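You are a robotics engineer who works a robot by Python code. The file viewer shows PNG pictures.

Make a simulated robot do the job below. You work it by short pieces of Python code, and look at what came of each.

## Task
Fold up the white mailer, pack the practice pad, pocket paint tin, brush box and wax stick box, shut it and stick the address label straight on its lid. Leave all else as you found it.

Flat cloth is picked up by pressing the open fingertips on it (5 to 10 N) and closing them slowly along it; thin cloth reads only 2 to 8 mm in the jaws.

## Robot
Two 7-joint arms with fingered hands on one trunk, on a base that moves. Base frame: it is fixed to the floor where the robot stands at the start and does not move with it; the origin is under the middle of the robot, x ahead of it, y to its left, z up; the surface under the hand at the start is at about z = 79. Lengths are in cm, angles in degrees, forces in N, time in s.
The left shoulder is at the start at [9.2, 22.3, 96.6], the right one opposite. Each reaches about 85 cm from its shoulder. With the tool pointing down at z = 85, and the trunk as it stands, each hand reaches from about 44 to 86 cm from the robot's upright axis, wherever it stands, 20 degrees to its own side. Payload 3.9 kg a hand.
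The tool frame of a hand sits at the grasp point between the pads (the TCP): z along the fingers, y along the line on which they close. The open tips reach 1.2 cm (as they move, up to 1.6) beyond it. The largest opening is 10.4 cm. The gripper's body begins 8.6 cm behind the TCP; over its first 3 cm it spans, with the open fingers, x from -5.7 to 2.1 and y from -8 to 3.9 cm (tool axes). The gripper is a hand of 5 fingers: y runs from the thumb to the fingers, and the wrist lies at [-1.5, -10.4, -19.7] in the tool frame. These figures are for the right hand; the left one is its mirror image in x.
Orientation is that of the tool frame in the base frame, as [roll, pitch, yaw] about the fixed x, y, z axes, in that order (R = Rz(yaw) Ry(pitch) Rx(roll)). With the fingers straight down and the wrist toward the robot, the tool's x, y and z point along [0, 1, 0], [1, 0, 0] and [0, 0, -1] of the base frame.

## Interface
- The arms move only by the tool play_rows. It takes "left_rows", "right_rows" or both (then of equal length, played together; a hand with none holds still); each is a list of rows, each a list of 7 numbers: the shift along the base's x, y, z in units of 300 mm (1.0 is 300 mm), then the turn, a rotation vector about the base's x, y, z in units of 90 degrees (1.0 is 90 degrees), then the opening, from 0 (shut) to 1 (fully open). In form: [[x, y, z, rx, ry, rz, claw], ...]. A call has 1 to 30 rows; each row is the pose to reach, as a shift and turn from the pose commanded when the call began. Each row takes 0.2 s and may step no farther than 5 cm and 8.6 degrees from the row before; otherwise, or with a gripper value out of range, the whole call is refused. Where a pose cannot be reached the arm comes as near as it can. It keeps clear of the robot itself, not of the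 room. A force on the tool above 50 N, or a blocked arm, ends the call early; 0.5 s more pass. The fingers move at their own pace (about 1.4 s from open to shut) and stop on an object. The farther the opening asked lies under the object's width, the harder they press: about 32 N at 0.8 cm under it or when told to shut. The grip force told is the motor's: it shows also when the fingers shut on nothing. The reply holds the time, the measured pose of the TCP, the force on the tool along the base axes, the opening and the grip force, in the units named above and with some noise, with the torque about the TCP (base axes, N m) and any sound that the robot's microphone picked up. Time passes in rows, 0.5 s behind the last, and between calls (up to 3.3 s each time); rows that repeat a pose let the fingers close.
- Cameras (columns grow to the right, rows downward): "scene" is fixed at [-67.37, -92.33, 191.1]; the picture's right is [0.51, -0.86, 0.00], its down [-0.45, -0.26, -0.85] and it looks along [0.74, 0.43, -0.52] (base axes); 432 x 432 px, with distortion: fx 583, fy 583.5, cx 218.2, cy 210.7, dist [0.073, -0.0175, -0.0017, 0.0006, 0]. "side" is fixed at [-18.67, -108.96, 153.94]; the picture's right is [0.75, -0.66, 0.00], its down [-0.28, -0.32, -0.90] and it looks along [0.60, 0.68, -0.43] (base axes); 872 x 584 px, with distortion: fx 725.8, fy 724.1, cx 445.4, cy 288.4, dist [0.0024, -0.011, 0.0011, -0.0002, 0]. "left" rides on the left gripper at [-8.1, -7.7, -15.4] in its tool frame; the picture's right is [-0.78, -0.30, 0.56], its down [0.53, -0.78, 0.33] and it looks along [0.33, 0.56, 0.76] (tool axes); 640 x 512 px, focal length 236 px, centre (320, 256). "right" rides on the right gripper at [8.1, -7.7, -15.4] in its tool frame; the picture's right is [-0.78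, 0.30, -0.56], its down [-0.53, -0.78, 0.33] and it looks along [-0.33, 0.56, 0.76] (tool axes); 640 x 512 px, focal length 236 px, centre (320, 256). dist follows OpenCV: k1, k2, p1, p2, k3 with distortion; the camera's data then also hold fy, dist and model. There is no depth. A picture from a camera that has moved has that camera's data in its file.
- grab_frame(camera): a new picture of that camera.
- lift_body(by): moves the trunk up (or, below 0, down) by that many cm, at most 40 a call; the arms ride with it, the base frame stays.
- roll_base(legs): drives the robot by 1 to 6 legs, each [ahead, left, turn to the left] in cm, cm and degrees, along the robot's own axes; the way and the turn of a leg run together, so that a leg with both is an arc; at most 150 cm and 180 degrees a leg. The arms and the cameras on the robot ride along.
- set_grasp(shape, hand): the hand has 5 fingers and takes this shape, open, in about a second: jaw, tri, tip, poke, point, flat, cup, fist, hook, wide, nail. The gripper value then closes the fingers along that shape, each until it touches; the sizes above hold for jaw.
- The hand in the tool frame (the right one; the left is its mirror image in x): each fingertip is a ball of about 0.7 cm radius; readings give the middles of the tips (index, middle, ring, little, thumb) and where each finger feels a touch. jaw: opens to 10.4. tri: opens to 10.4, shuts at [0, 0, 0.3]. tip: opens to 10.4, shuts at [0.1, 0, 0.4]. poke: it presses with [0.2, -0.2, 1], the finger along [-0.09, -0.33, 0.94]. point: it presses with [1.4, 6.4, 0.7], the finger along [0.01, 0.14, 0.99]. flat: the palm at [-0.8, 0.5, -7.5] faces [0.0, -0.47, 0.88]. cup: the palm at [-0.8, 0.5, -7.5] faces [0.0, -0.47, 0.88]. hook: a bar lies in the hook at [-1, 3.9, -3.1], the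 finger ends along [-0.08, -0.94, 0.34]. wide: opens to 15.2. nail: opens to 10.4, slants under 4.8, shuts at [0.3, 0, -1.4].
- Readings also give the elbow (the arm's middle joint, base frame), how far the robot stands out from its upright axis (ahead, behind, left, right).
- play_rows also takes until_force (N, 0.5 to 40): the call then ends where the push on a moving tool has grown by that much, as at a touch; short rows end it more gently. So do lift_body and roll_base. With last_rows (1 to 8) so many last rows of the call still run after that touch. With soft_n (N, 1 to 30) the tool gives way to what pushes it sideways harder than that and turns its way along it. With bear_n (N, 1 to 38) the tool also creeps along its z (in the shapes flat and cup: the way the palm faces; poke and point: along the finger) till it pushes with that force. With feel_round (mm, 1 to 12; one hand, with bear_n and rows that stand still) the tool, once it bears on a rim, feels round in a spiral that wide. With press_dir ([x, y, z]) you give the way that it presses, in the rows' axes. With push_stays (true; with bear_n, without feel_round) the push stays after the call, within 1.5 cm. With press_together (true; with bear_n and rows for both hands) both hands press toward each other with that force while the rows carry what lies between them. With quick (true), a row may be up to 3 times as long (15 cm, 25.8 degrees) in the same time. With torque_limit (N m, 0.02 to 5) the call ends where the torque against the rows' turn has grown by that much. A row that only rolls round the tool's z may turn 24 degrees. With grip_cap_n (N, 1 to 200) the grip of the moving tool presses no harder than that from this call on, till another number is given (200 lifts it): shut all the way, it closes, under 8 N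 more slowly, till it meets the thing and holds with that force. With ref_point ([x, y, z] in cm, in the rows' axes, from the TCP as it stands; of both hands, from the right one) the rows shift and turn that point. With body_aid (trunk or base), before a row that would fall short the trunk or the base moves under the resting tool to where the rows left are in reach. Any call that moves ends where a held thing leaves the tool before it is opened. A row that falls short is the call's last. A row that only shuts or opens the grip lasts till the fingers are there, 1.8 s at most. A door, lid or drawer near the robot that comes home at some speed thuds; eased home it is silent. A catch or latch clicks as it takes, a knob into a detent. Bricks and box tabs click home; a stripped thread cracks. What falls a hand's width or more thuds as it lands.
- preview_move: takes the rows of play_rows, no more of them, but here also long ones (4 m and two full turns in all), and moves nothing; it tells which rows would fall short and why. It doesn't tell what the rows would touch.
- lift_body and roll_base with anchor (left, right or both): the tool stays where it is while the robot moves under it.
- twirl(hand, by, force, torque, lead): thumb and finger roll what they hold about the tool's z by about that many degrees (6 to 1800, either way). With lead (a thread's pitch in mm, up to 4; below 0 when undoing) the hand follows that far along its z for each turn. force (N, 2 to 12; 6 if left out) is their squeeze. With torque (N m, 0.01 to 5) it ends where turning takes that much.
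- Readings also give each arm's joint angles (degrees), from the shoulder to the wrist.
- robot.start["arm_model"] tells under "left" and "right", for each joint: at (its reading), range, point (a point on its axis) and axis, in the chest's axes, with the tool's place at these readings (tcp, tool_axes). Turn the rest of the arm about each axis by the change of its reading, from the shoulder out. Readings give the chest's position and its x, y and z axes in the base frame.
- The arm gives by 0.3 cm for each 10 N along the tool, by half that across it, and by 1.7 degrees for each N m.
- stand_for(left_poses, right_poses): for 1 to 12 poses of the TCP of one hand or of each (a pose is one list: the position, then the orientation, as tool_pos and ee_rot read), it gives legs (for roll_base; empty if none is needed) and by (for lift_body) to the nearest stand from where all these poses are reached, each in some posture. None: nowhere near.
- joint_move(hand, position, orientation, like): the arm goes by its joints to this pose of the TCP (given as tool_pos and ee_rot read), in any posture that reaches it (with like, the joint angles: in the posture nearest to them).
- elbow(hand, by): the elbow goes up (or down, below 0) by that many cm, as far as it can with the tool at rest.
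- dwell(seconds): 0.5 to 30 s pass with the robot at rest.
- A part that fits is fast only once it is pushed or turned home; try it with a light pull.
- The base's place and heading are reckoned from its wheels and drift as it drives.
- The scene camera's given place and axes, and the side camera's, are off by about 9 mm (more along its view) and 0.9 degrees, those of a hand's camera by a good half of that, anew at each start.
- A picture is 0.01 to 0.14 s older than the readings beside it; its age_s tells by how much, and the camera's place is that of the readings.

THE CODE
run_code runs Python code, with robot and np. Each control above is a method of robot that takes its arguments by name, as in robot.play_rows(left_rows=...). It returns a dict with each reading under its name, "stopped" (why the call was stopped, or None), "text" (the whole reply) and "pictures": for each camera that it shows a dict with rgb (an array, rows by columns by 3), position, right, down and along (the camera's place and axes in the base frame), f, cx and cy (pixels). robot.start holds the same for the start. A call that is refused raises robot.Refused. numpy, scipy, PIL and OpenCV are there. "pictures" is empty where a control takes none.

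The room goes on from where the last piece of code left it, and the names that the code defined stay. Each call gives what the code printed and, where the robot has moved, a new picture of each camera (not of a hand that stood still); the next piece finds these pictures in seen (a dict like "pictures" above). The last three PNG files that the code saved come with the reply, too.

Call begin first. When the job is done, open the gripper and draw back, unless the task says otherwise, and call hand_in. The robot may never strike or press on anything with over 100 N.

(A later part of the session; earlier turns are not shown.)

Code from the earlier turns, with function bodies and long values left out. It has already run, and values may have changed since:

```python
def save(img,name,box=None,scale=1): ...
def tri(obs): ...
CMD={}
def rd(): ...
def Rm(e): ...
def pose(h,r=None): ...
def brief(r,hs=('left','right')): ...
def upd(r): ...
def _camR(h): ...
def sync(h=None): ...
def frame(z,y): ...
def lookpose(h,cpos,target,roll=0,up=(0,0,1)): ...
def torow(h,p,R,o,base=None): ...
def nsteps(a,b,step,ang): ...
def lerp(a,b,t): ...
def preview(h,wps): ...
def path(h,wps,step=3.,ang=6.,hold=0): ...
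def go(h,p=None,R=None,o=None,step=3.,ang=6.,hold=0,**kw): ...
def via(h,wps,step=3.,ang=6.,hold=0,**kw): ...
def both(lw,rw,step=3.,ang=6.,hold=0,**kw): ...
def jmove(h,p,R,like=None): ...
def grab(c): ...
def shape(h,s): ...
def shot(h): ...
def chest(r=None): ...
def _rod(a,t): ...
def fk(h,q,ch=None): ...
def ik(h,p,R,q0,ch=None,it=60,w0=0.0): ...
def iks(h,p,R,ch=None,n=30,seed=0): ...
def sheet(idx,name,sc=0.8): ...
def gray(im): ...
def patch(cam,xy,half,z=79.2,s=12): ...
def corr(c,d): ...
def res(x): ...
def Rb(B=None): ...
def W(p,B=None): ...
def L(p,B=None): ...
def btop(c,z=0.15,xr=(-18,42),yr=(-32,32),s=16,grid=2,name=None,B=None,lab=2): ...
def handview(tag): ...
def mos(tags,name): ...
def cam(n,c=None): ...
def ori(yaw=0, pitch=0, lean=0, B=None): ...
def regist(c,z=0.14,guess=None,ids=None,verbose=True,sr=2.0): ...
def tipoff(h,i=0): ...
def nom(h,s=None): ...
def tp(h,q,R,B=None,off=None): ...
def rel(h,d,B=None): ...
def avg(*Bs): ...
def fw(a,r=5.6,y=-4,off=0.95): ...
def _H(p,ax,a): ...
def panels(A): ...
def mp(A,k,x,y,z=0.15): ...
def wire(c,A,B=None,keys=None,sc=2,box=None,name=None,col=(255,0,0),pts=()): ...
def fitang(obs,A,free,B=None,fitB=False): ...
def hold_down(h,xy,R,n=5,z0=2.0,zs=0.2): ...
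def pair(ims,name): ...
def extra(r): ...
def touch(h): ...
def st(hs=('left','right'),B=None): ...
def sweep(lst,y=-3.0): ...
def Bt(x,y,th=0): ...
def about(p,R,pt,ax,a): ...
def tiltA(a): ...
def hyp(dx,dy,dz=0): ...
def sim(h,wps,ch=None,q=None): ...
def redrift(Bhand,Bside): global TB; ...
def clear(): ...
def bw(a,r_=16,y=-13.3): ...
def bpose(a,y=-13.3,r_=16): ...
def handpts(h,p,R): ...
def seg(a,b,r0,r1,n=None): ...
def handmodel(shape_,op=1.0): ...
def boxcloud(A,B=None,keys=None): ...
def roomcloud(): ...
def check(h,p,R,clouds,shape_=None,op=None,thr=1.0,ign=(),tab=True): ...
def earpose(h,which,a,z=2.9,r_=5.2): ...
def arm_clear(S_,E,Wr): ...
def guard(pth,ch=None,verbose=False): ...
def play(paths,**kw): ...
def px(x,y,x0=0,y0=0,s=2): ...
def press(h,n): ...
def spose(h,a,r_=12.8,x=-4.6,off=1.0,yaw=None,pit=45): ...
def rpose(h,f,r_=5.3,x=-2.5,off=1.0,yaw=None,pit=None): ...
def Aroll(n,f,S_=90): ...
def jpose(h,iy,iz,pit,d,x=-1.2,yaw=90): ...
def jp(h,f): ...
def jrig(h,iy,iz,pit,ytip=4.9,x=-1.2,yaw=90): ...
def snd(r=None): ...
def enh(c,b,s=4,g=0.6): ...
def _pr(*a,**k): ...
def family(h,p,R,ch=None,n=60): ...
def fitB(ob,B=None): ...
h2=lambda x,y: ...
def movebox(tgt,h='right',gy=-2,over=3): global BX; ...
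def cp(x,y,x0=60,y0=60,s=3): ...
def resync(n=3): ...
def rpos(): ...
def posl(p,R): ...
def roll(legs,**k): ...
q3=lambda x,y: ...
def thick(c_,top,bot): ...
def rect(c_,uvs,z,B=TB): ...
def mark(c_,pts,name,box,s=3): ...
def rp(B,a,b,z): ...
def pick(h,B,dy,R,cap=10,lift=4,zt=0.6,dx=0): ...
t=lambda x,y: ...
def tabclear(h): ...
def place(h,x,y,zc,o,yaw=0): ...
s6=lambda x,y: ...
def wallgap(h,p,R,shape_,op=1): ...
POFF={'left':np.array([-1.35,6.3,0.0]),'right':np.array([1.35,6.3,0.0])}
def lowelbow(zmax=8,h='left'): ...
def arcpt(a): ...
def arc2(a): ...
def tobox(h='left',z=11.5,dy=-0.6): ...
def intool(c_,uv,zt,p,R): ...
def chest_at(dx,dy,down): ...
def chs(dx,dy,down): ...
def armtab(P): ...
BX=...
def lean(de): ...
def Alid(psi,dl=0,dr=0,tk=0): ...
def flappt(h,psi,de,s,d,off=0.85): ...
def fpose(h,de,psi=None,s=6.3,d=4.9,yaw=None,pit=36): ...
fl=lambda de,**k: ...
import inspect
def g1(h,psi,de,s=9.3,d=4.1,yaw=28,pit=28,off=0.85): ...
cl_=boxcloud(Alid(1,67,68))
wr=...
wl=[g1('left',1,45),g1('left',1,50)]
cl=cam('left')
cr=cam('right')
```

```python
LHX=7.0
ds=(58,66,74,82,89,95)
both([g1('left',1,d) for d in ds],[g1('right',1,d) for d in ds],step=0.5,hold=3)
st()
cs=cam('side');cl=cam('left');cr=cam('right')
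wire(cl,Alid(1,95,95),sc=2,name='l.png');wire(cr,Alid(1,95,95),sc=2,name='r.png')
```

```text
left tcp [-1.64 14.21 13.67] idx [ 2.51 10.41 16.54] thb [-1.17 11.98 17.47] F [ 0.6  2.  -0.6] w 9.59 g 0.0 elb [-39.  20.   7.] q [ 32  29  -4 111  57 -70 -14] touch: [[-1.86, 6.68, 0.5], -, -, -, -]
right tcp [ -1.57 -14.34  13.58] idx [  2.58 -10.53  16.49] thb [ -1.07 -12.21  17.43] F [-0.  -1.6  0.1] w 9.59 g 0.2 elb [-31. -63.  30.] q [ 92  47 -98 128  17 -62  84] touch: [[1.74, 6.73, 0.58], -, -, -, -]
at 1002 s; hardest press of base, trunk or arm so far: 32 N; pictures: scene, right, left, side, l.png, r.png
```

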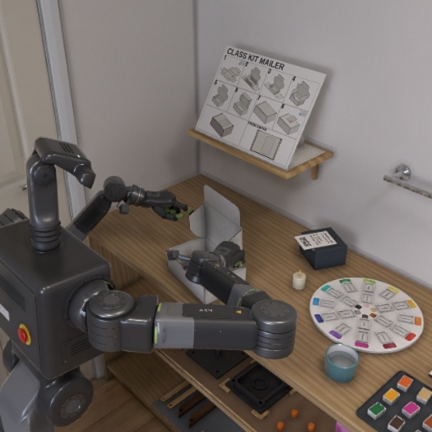

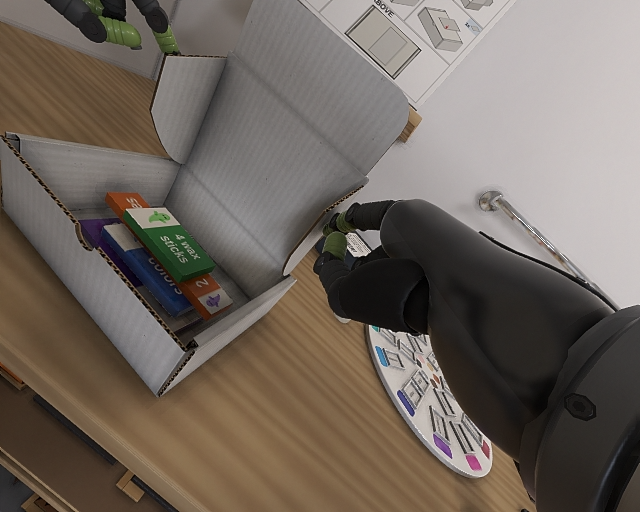

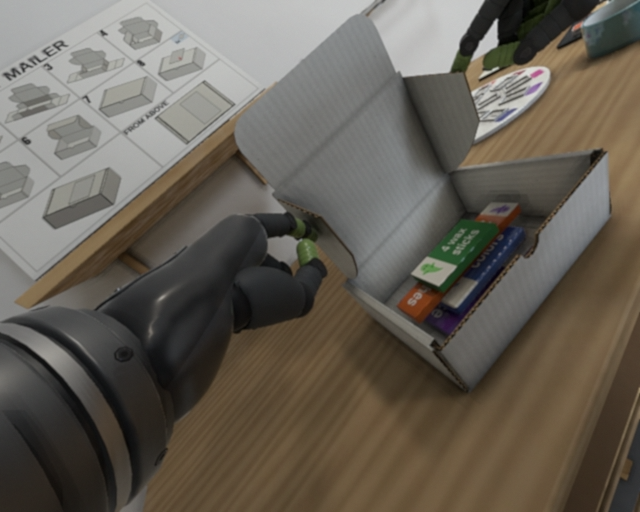

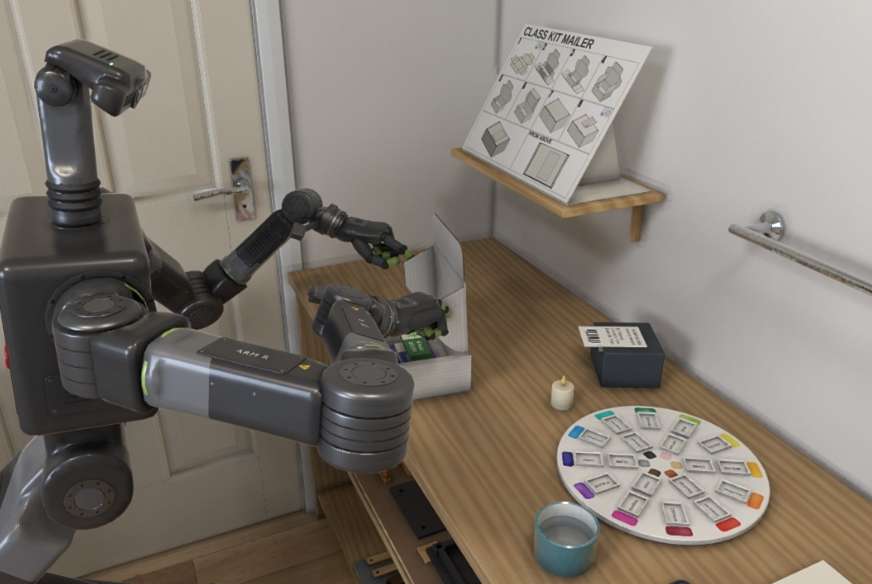

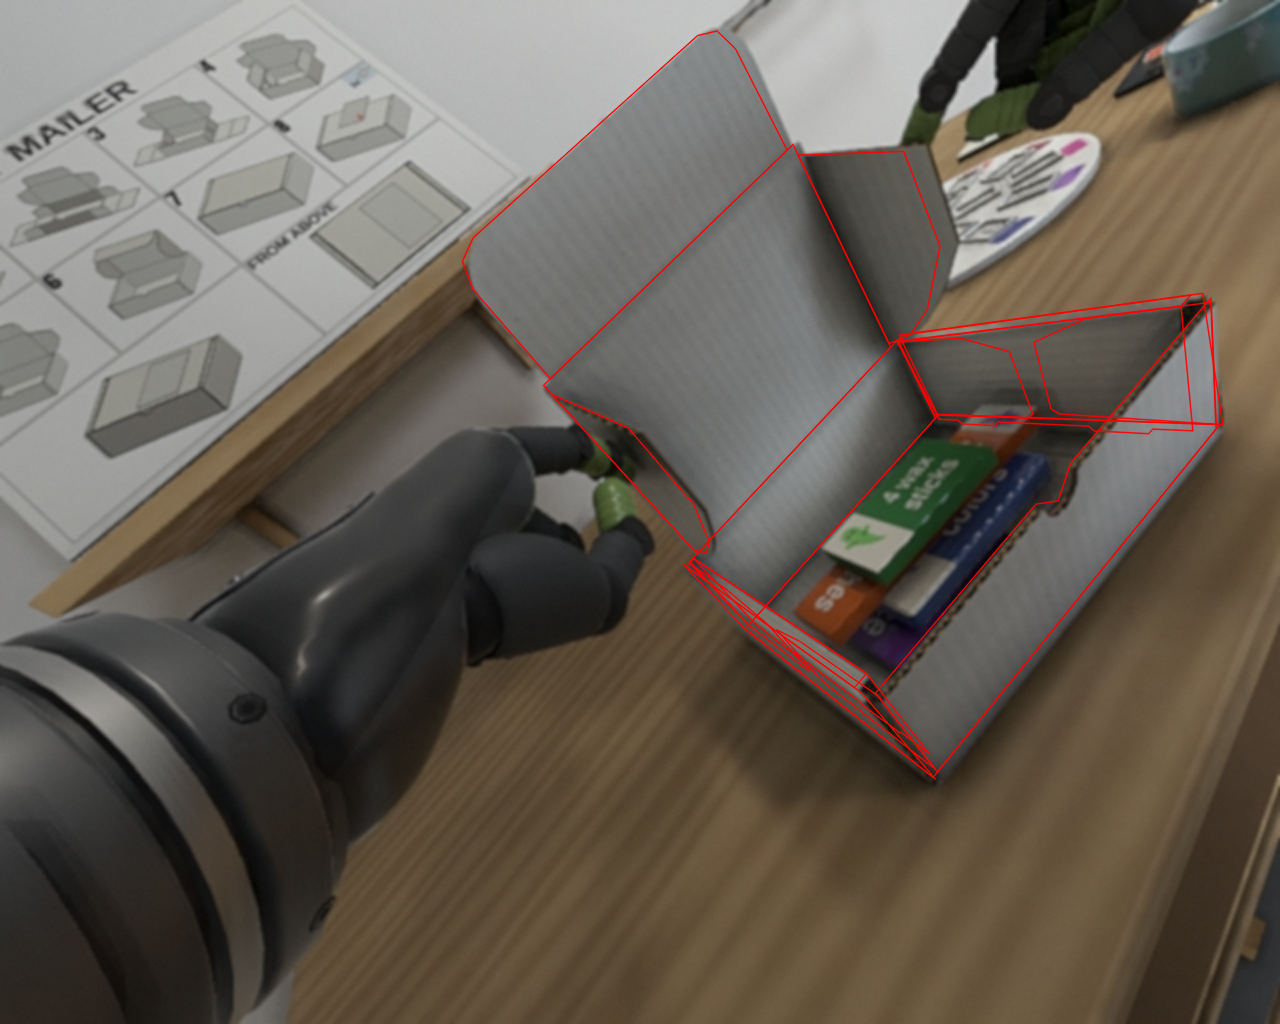

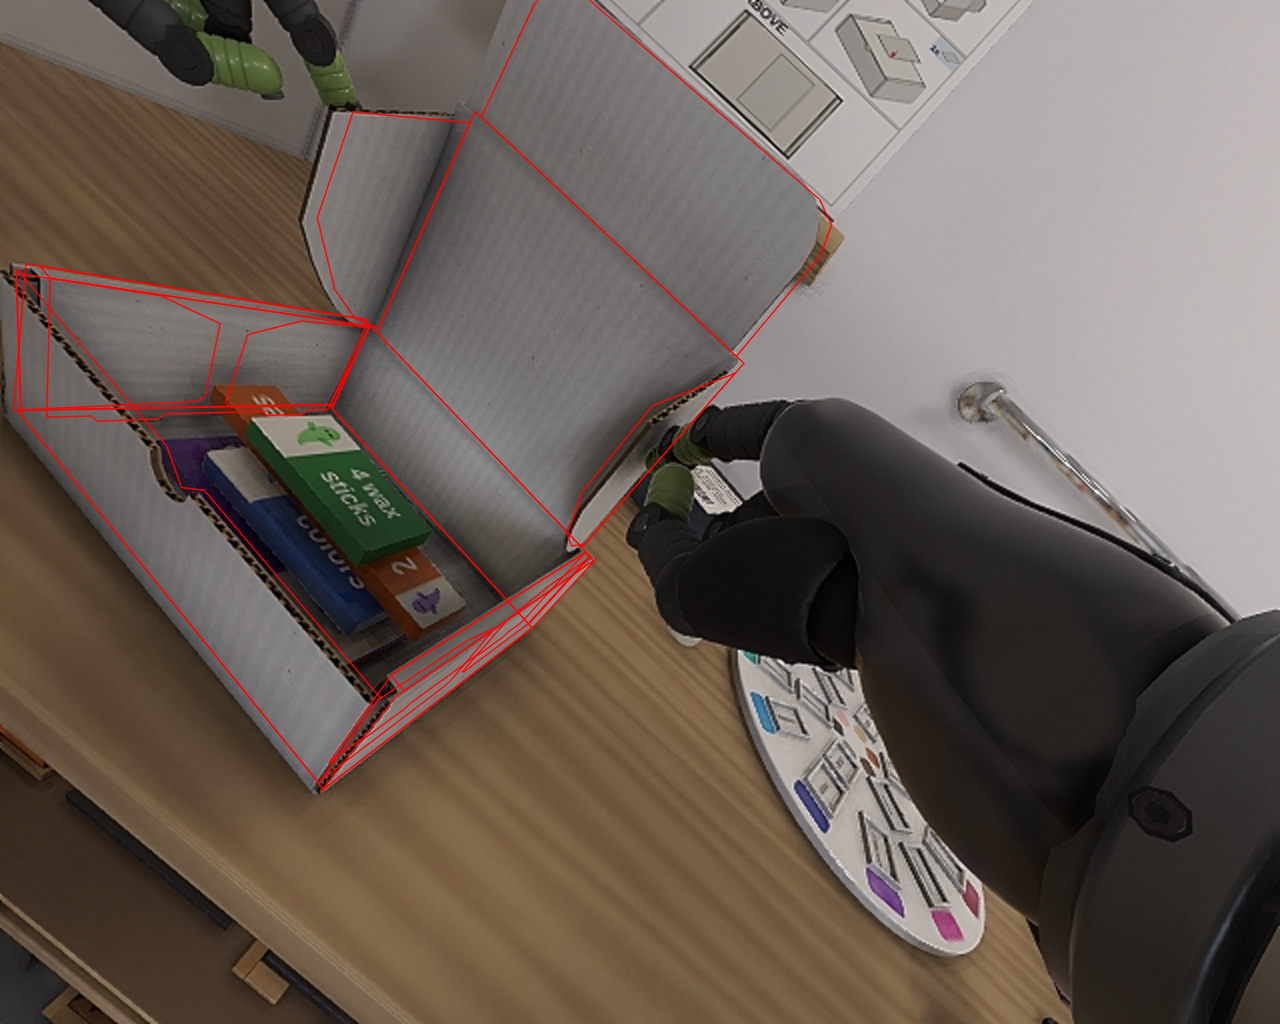

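```python
def gc(h,ps,de=99): return g1(h,ps,de,s=9.3-0.35*ps/55)
both([gc('left',1)],[gc('right',1)],step=0.3)
pp=(5,9,13,17,22)
both([gc('left',p) for p in pp],[gc('right',p) for p in pp],step=0.4,hold=3)
st()
cs=cam('side');cl=cam('left');cr=cam('right')
wire(cl,Alid(23,96,96),sc=2,name='l.png');wire(cr,Alid(23,96,96),sc=2,name='r.png')
```

```text
left tcp [-4.56 13.79 11.51] idx [-0.26  9.97 14.47] thb [-4.1  11.56 15.31] F [0.1 0.7 0.2] w 0.02 g 0.1 elb [-43.  20.   6.] q [ 25  30  -1 117  57 -68 -15] touch: [[-1.89, 6.84, 0.52], -, -, -, -]
right tcp [ -4.61 -13.83  11.33] idx [-0.36 -9.99 14.3 ] thb [ -4.11 -11.69  15.18] F [-0.1 -0.8  0.4] w 9.59 g 0.0 elb [-31. -63.  28.] q [ 88  46 -99 132  11 -67  87] touch: [[1.76, 6.75, 0.51], -, -, -, -]
at 1007 s; hardest press of base, trunk or arm so far: 32 N; pictures: scene, right, left, side, l.png, r.png
```

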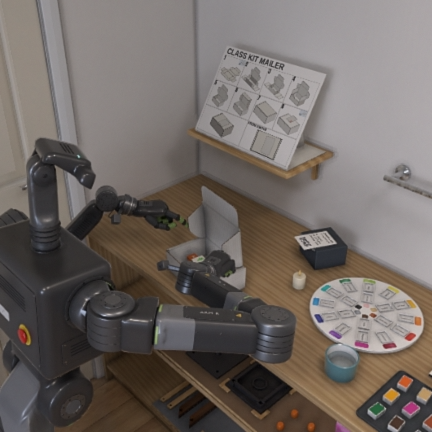

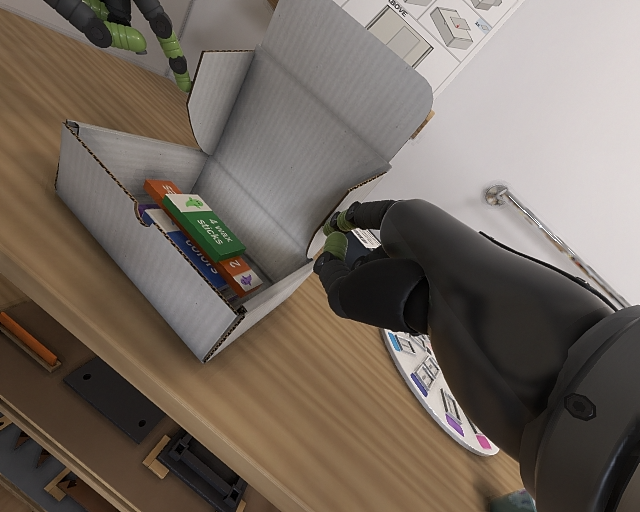

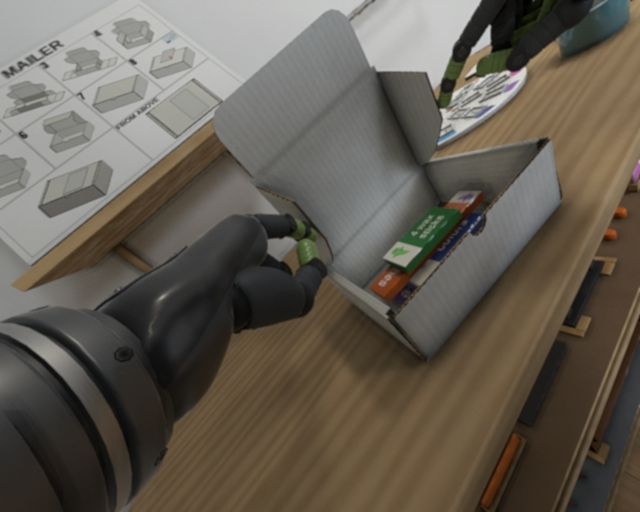

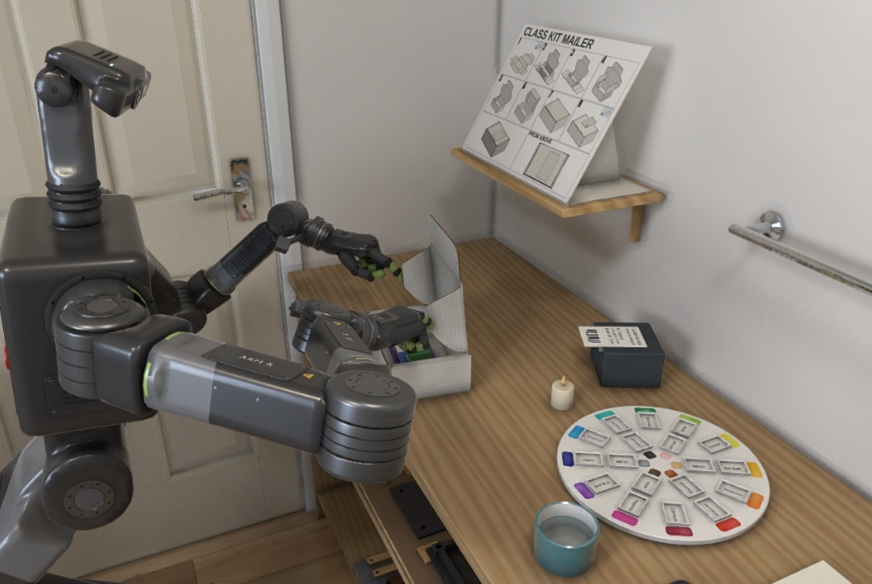

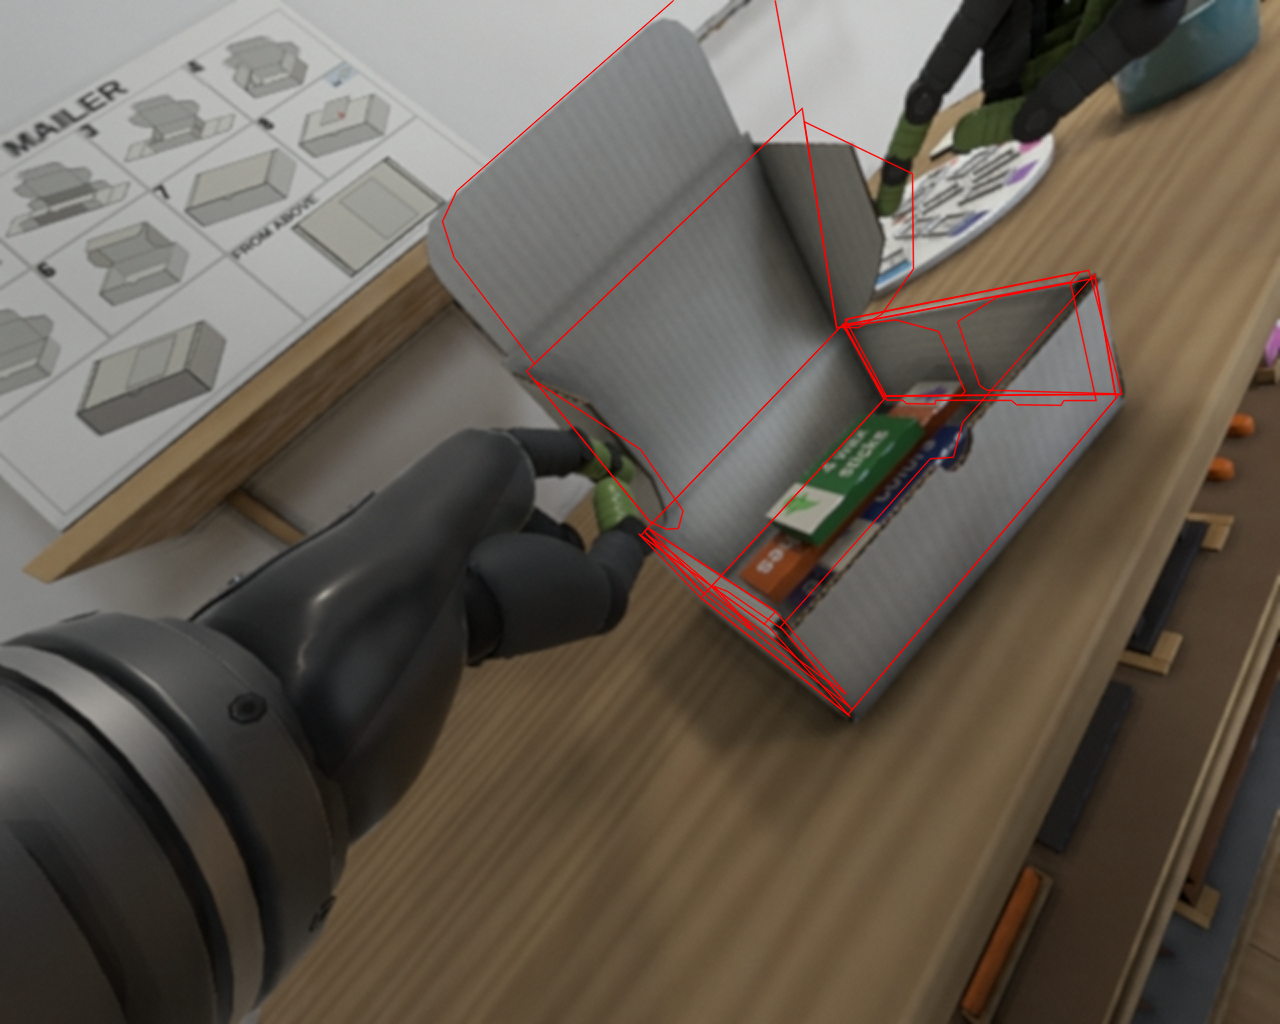

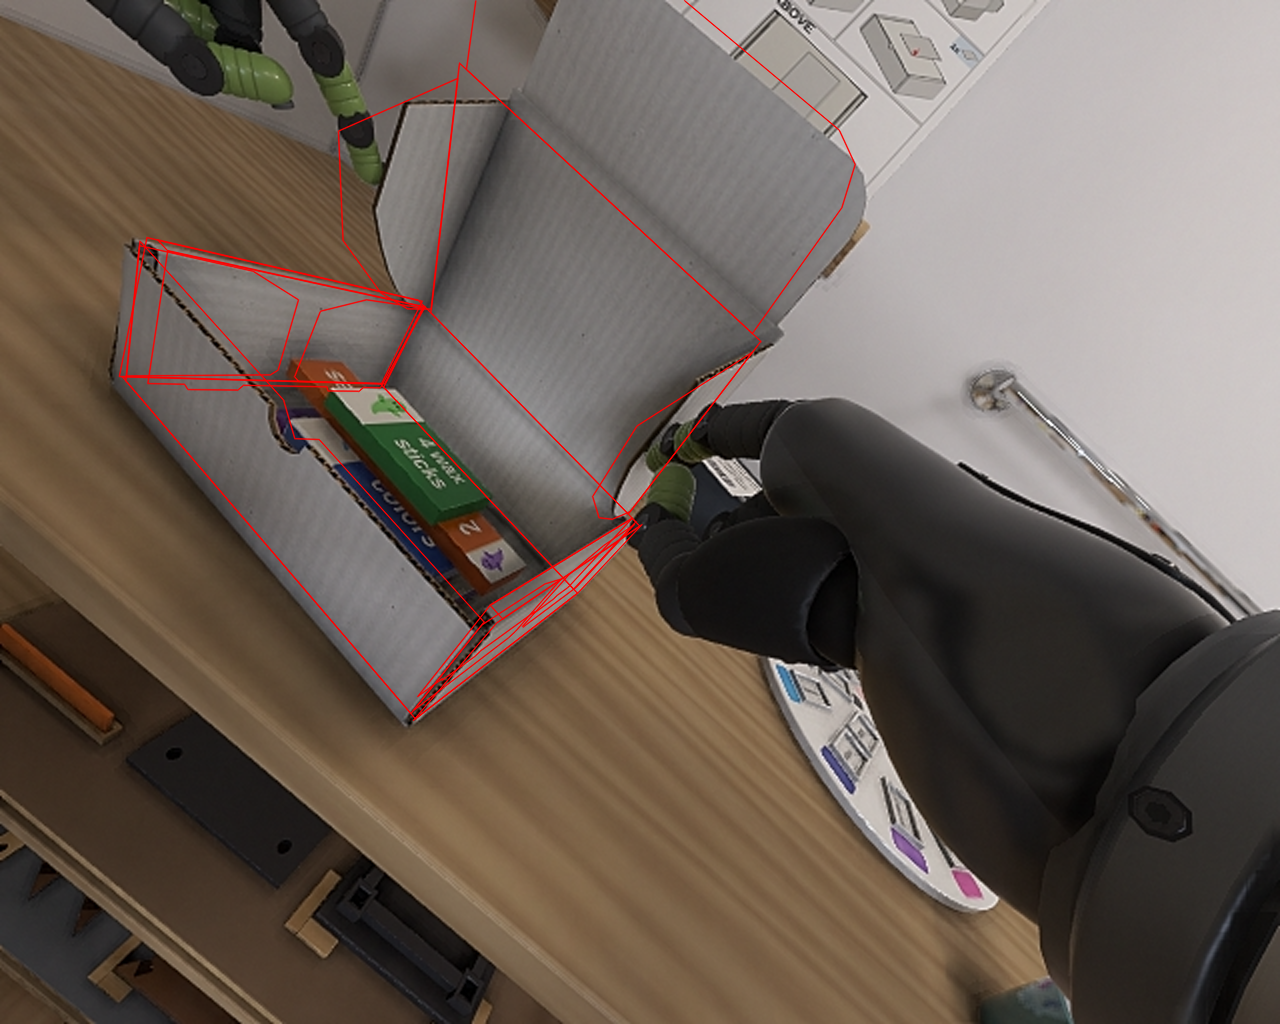

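```python
r=rd()
for h in('left','right'):print(h,r[h+'_fingertips'],r[h+'_touch'] if h+'_touch' in r else None)
save(cr['rgb'],'r.png',(290,180,390,280),9)
save(cr['rgb'],'r2.png',(110,0,230,110),8)
print(r['text'])
```

```text
left [[-1.35, 6.33, 0.0], [0.98, -0.65, -5.71], [2.56, -0.88, -6.29], [3.66, -1.03, -6.58], [-1.75, 3.07, -2.68]] [[-1.89, 6.84, 0.52], None, None, None, None]
right [[1.42, 6.29, -0.05], [-0.93, -0.68, -5.71], [-2.49, -0.96, -6.3], [-3.67, -1.01, -6.59], [1.66, 3.06, -2.74]] [[1.76, 6.75, 0.51], None, None, None, None]
t: 1006.6
left_tool_pos: [59.18, -2.34, 90.51]
left_ee_rot: [152.1, -0.1, 36.2]
left_force: [0.3, 0.0, 1.3]
left_mean force: [0.42, 0.59, 0.23]
left_torque: [-0.06, -0.02, 0.04]
left_width: 0.02
left_gripper_force: 0.1
left_shape: point
left_fingertips: [[-1.35, 6.33, 0.0], [0.98, -0.65, -5.71], [2.56, -0.88, -6.29], [3.66, -1.03, -6.58], [-1.75, 3.07, -2.68]]
left_touch: [[-1.89, 6.84, 0.52], -, -, -, -]
left_joint angles: [24.6, 29.8, -0.7, 116.8, 56.7, -68.1, -14.9]
left_elbow: [29.19, 26.14, 84.56]
right_tool_pos: [47.11, -27.18, 90.33]
right_ee_rot: [152.3, -0.1, 92.0]
right_force: [-0.4, -1.0, 0.4]
right_mean force: [-0.39, -0.65, 0.45]
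right_torque: [0.04, -0.02, -0.05]
right_width: 9.59
right_gripper_force: 0.0
right_shape: point
right_fingertips: [[1.42, 6.29, -0.05], [-0.93, -0.68, -5.71], [-2.49, -0.96, -6.3], [-3.67, -1.01, -6.59], [1.66, 3.06, -2.74]]
right_touch: [[1.76, 6.75, 0.51], -, -, -, -]
right_joint angles: [88.4, 46.2, -99.2, 131.9, 10.8, -66.6, 87.2]
right_elbow: [16.46, -56.97, 107.37]
left joints allow a turn about the tool's z of: [190.0, -110.0]
right joints allow a turn about the tool's z of: [90.0, -70.0]
trunk travel left (down, up): [-22.6, 16.5]
robot x, y, heading: [3.3, -6.41, -17.4]
stands out: [57.0, 40.4, 45.7, 51.3]
chest position: [3.36, -6.11, 111.03]
chest axes: [[0.9496, -0.2973, -0.0996], [0.2987, 0.9543, -0.0002], [0.0951, -0.0296, 0.995]]
hardest press of base, trunk or arm so far: 32 N
at 1007 s; hardest press of base, trunk or arm so far: 32 N; pictures: r.png, r2.png
```

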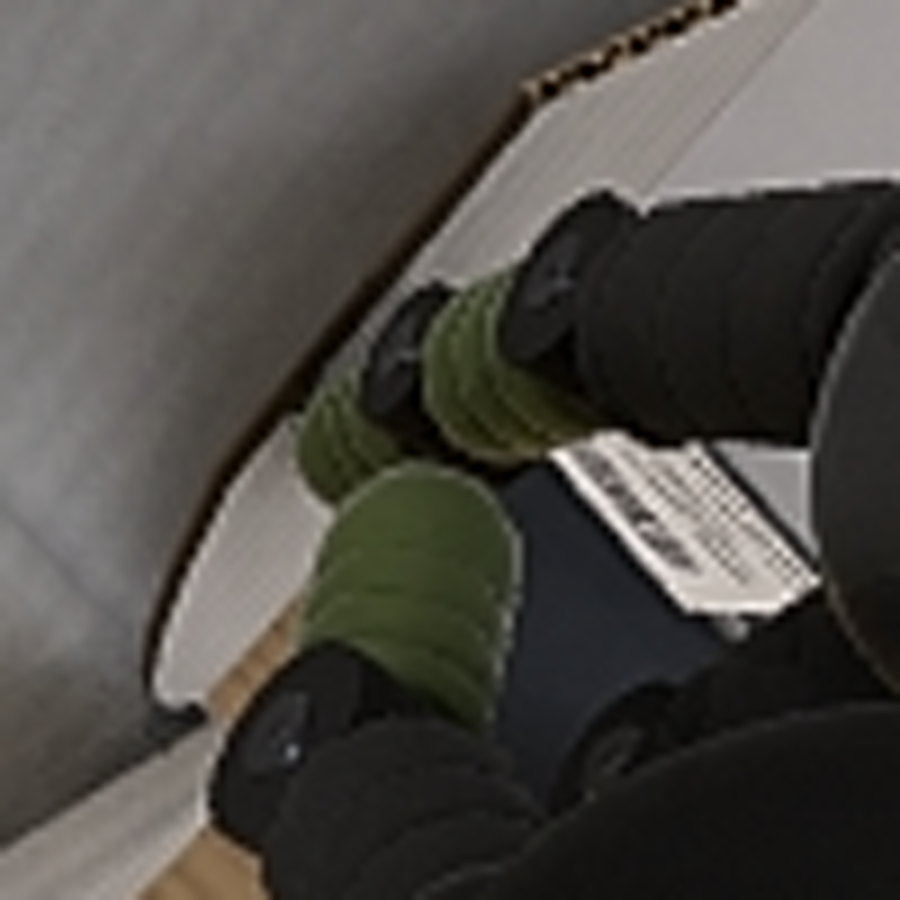

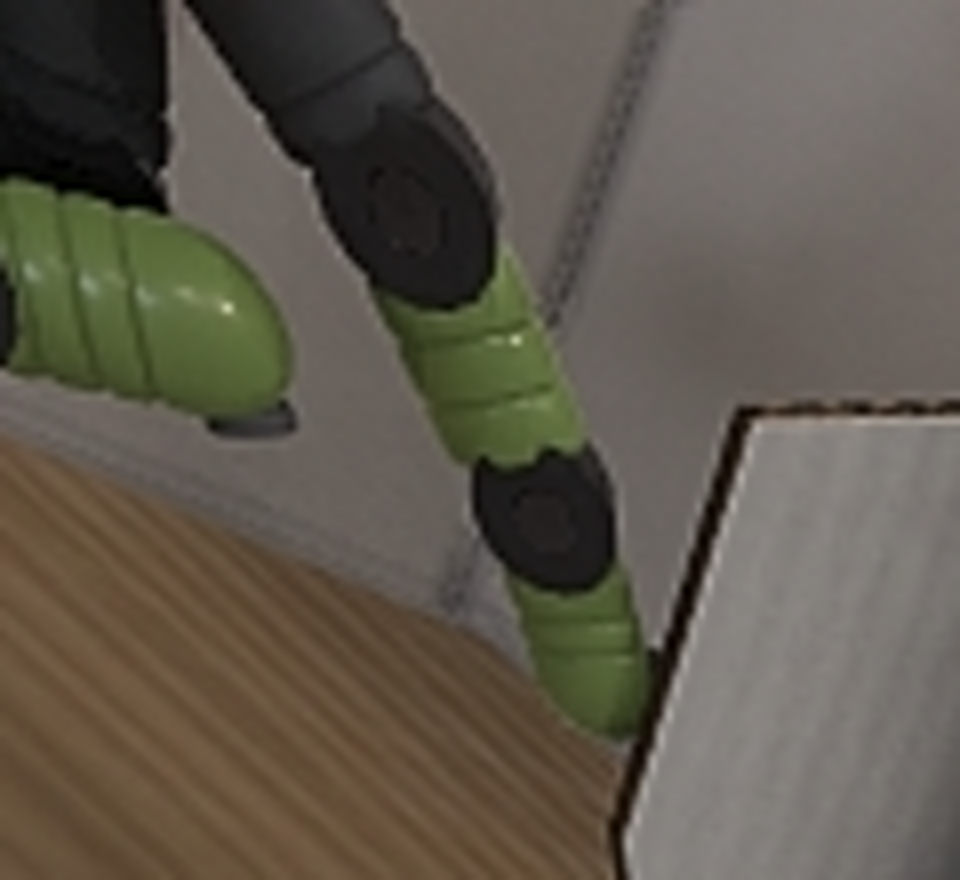

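```python
def g2(h,psi,de,s=11,d=2.5,k=1,off=0.82):
    sg=-1 if h=='right' else 1
    return tp(h,flappt(h,psi,de,s,d,off),ori(-sg*(28-18*k),28,-sg*12*k),off=POFF[h])
for h in('left','right'):
    sg=-1 if h=='right' else 1
    print(ori(-sg*10,28,-sg*12).inv().apply(Rb(BX).apply([0,-sg,0])).round(2))
    sim(h,[g2(h,2,55,k=0,off=2),g2(h,2,70,k=0.2),g2(h,2,95),g2(h,30,95),g2(h,60,95)])
for ps,de,k in[(2,68,0.1),(2,80,0.5),(2,95,1),(30,95,1),(60,95,1)]:
    c_=boxcloud(Alid(ps,de,de))
    print(ps,de,check('right',*g2('right',ps,de,k=k),c_,thr=1.5))
```

```text
[-0.96  0.06  0.26]
  left [ 39.  30.  -4. 102.  60. -70. -19.] err 0.02 elb [-37.  20.   9.] wr [-13.  16.  28.]
  left [ 36.  29.  -4. 108.  55. -70. -10.] err 0.0 elb [-38.  19.   8.] wr [-15.  14.  28.]
  left [ 32.  22.  -5. 118.  37. -73.  12.] err 0.0 elb [-39.  16.   5.] wr [-19.   9.  27.]
  left [ 21.  24.  -1. 127.  37. -71.  12.] err 0.01 elb [-44.  17.   3.] wr [-24.  10.  24.]
  left [  9.  24.   1. 129.  37. -63.   8.] err 0.01 elb [-51.  17.   2.] wr [-27.  10.  19.]
[0.96 0.06 0.26]
  right [ 96.  51. -98. 123.  22. -54.  79.] err 0.0 elb [-32. -65.  31.] wr [-21. -37.  28.]
  right [ 94.  47. -96. 125.  20. -62.  85.] err 0.0 elb [-31. -63.  31.] wr [-23. -34.  28.]
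  right [ 89.  37. -93. 126.  16. -82. 102.] err 0.0 elb [-27. -59.  28.] wr [-25. -29.  27.]
  right [ 85.  36. -96. 133.  10. -90. 106.] err 0.01 elb [-27. -58.  26.] wr [-30. -28.  24.]
  right [  78.   34. -102.  134.   -1.  -94.  111.] err 0.01 elb [-28. -57.  23.] wr [-33. -28.  19.]
2 68 ['itip-DR 0.1', 'idx-DR 0.3', 'thb-DR 0.5']
2 80 ['itip-DR 0.1', 'idx-DR 0.4', 'thb-DR 0.8']
2 95 ['itip-DR 0.1', 'idx-DR 0.7', 'thb-DR 1.2']
30 95 ['itip-DR 0.2', 'idx-DR 0.6']
60 95 ['itip-LID 1.5', 'itip-DR 0.2', 'idx-LID 1.4', 'idx-DR 0.5']
at 1007 s; hardest press of base, trunk or arm so far: 32 N; pictures: none, as the robot has not moved
```

```python
print([j['range'] for j in robot.start['arm_model']['right']['joints']] if 'joints' in robot.start['arm_model']['right'] else robot.start['arm_model']['right'])
def outw(h,dy):
    sg=-1 if h=='right' else 1
    return (CMD[h][0]+Rb(BX).apply([0,sg*dy,0]),CMD[h][1])
both([outw('left',4)],[outw('right',4)],step=0.6)
both([g2('left',3,60,k=0,off=2.6),g2('left',3,62,k=0,off=1.6)],[g2('right',3,60,k=0,off=2.6),g2('right',3,62,k=0,off=1.6)],step=1.2,hold=2)
st()
cs=cam('side');cl=cam('left');cr=cam('right')
wire(cl,Alid(2,68,68),sc=2,name='l.png');wire(cr,Alid(2,68,68),sc=2,name='r.png')
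```

```text
{'at': [109.93, 43.68, -46.45, 108.99, -108.29, 114.07, -127.92], 'range': [[-66.0, 170.0], [-23.0, 147.0], [-147.0, 147.0], [2.0, 144.0], [-164.0, 164.0], [-115.0, 115.0], [-172.0, 172.0]], 'point': [[3.68, -15.33, 0.0], [3.68, -22.28, 0.0], [10.35, -29.07, 2.45], [26.39, -43.86, 9.79], [27.82, -37.85, 17.51], [27.81, -23.04, 31.76], [32.27, -23.04, 28.53]], 'axis': [[-0.0001, -1.0, 0.0002], [0.3438, -0.0002, -0.939], [0.679, -0.6907, 0.2488], [-0.6961, -0.4981, 0.5171], [-0.0004, 0.7205, 0.6934], [-0.4633, 0.6144, -0.6387], [0.8093, -0.0003, -0.5874]], 'slides': [False, False, False, False, False, False, False], 'tcp': [43.58, -21.54, 15.96], 'tool_axes': [[0.0002, 1.0, -0.0003], [0.9561, 0.0, 0.2929], [0.2929, -0.0004, -0.9561]]}
left tcp [ 0.67 16.34 15.34] idx [ 4.91 12.46 18.22] thb [ 1.14 14.1  19.14] F [-0.2 -0.1 -0.2] w 0.02 g 0.1 elb [-37.  20.   9.] q [ 38  31  -4 105  60 -70 -17] 
right tcp [  0.68 -16.13  15.22] idx [  4.91 -12.28  18.2 ] thb [  1.17 -14.    19.07] F [-0.2 -0.1  0. ] w 9.59 g 0.1 elb [-32. -65.  32.] q [ 96  50 -99 125  22 -56  81]
at 1011 s; hardest press of base, trunk or arm so far: 32 N; pictures: scene, right, left, side, l.png, r.png
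```

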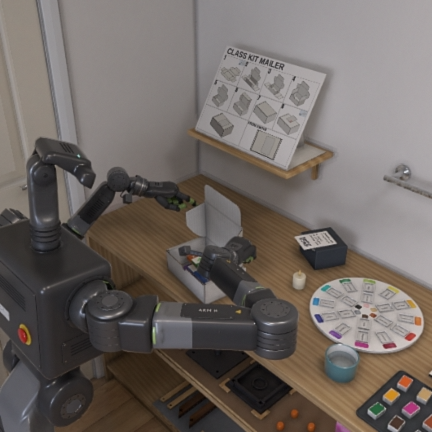

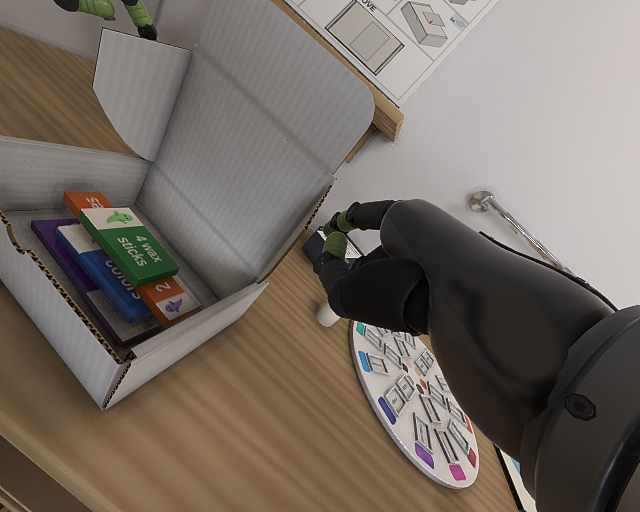

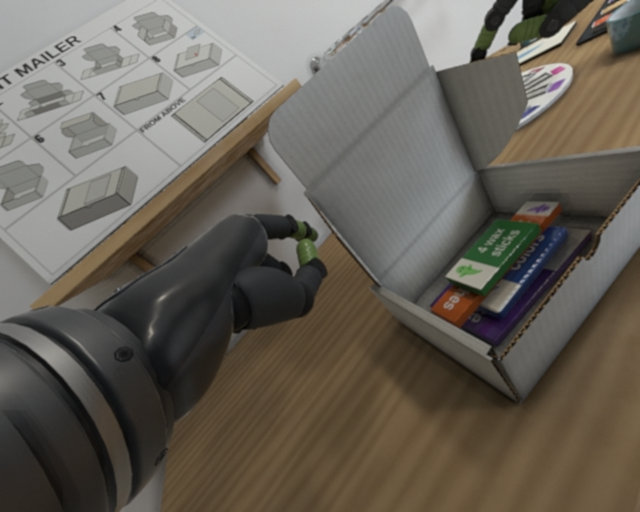

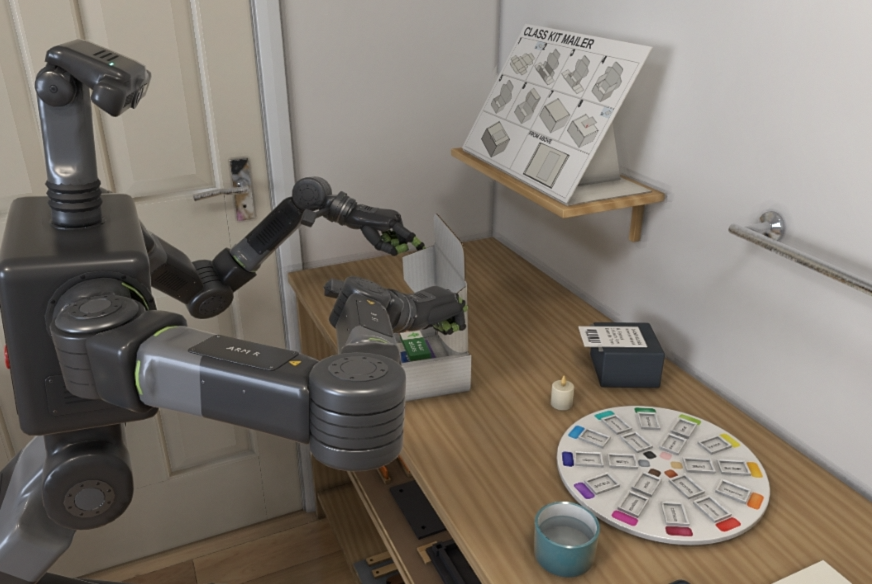

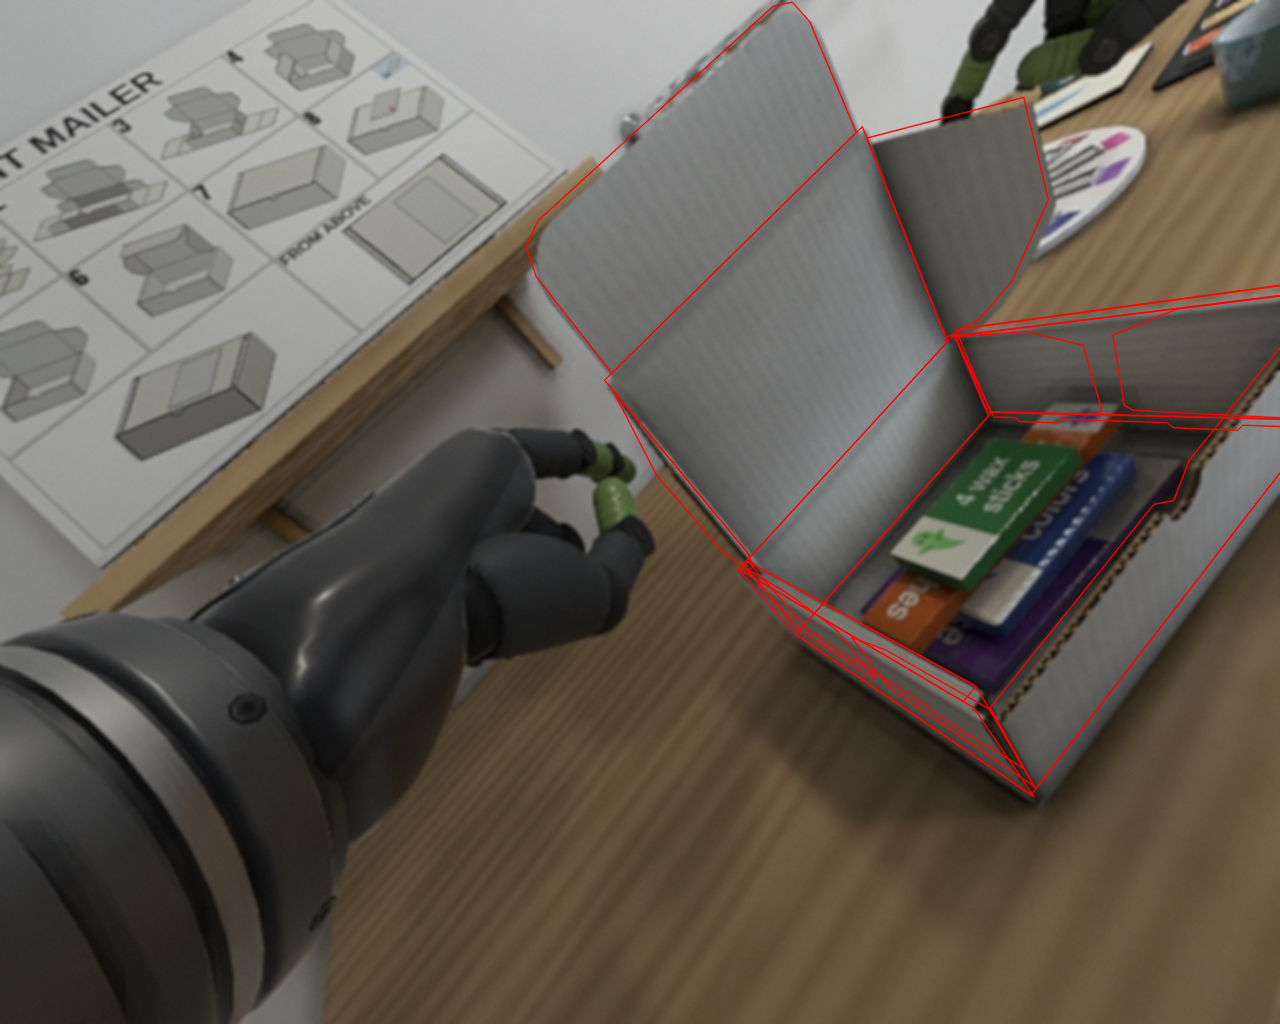

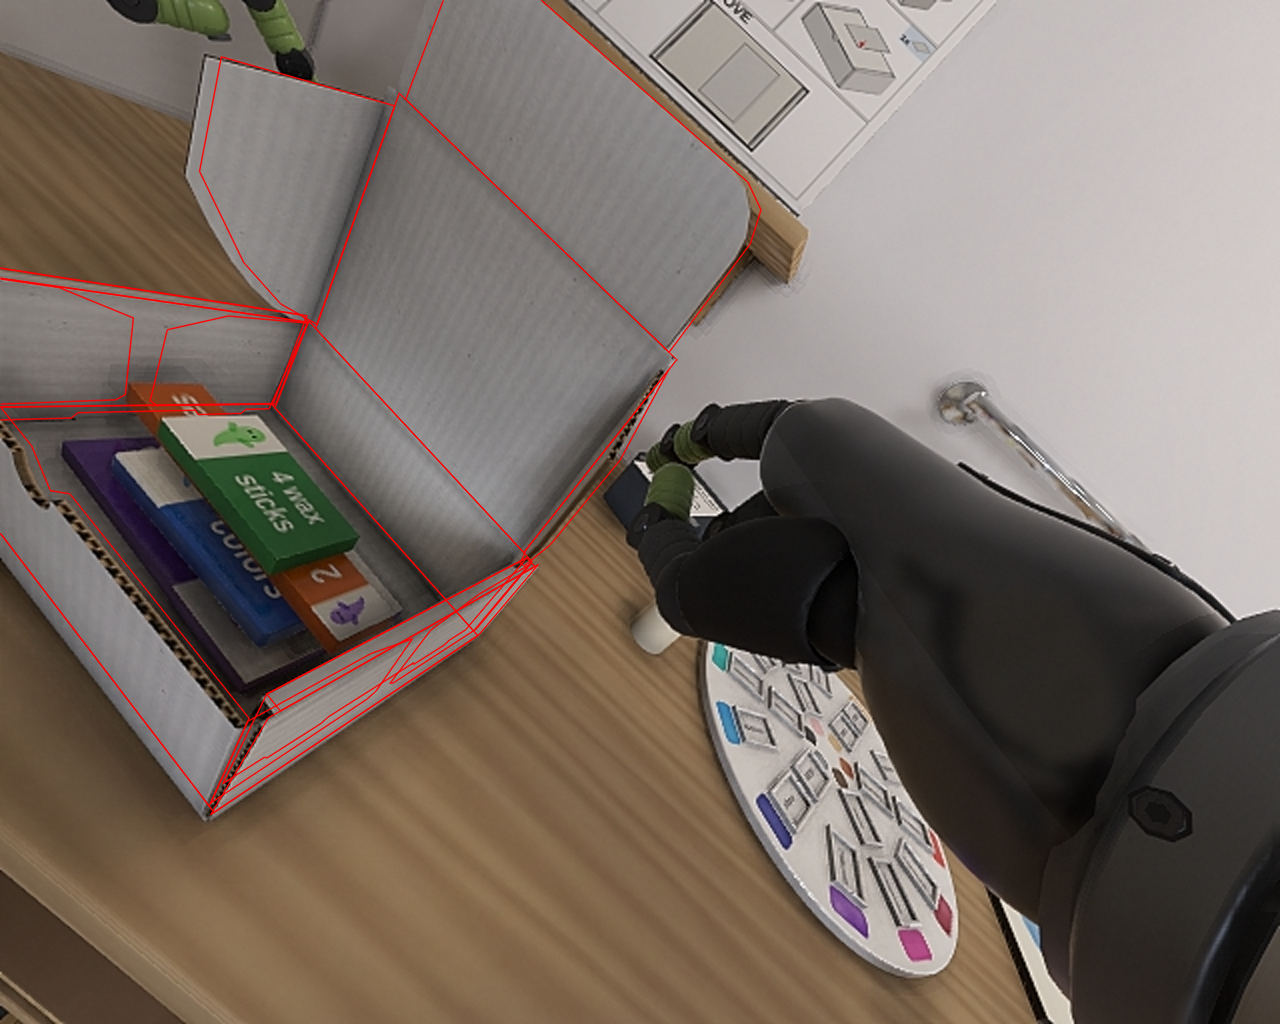

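```python
seq=[(70,0.4,1.3),(78,0.8,1.0),(86,1,0.85),(96,1,0.8)]
both([g2('left',3,d,k=k,off=o) for d,k,o in seq],[g2('right',3,d,k=k,off=o) for d,k,o in seq],step=0.5,ang=3,hold=4)
st()
cs=cam('side');cl=cam('left');cr=cam('right')
wire(cl,Alid(3,95,95),sc=2,name='l.png');wire(cr,Alid(3,95,95),sc=2,name='r.png')
r=rd();print(r['left_fingertips'][0],r['right_fingertips'][0])
```

```text
left tcp [-1.58 12.18 15.02] idx [ 3.8  10.59 18.14] thb [-0.3  11.03 19.11] F [0.1 2.6 0.4] w 0.02 g 0.0 elb [-39.  16.   5.] q [ 32  22  -4 119  36 -75  12] touch: [[-1.87, 6.8, 0.51], -, -, -, -]
right tcp [ -1.47 -12.04  14.98] idx [  3.86 -10.36  18.2 ] thb [ -0.21 -11.01  19.1 ] F [-0.4 -2.  -0.1] w 9.59 g 0.2 elb [-27. -59.  29.] q [ 90  37 -94 127  17 -82 103] touch: [[1.95, 6.5, 0.24], -, -, -, -]
[-1.3, 6.29, 0.04] [1.42, 6.29, -0.05]
at 1014 s; hardest press of base, trunk or arm so far: 32 N; pictures: scene, right, left, side, l.png, r.png
```

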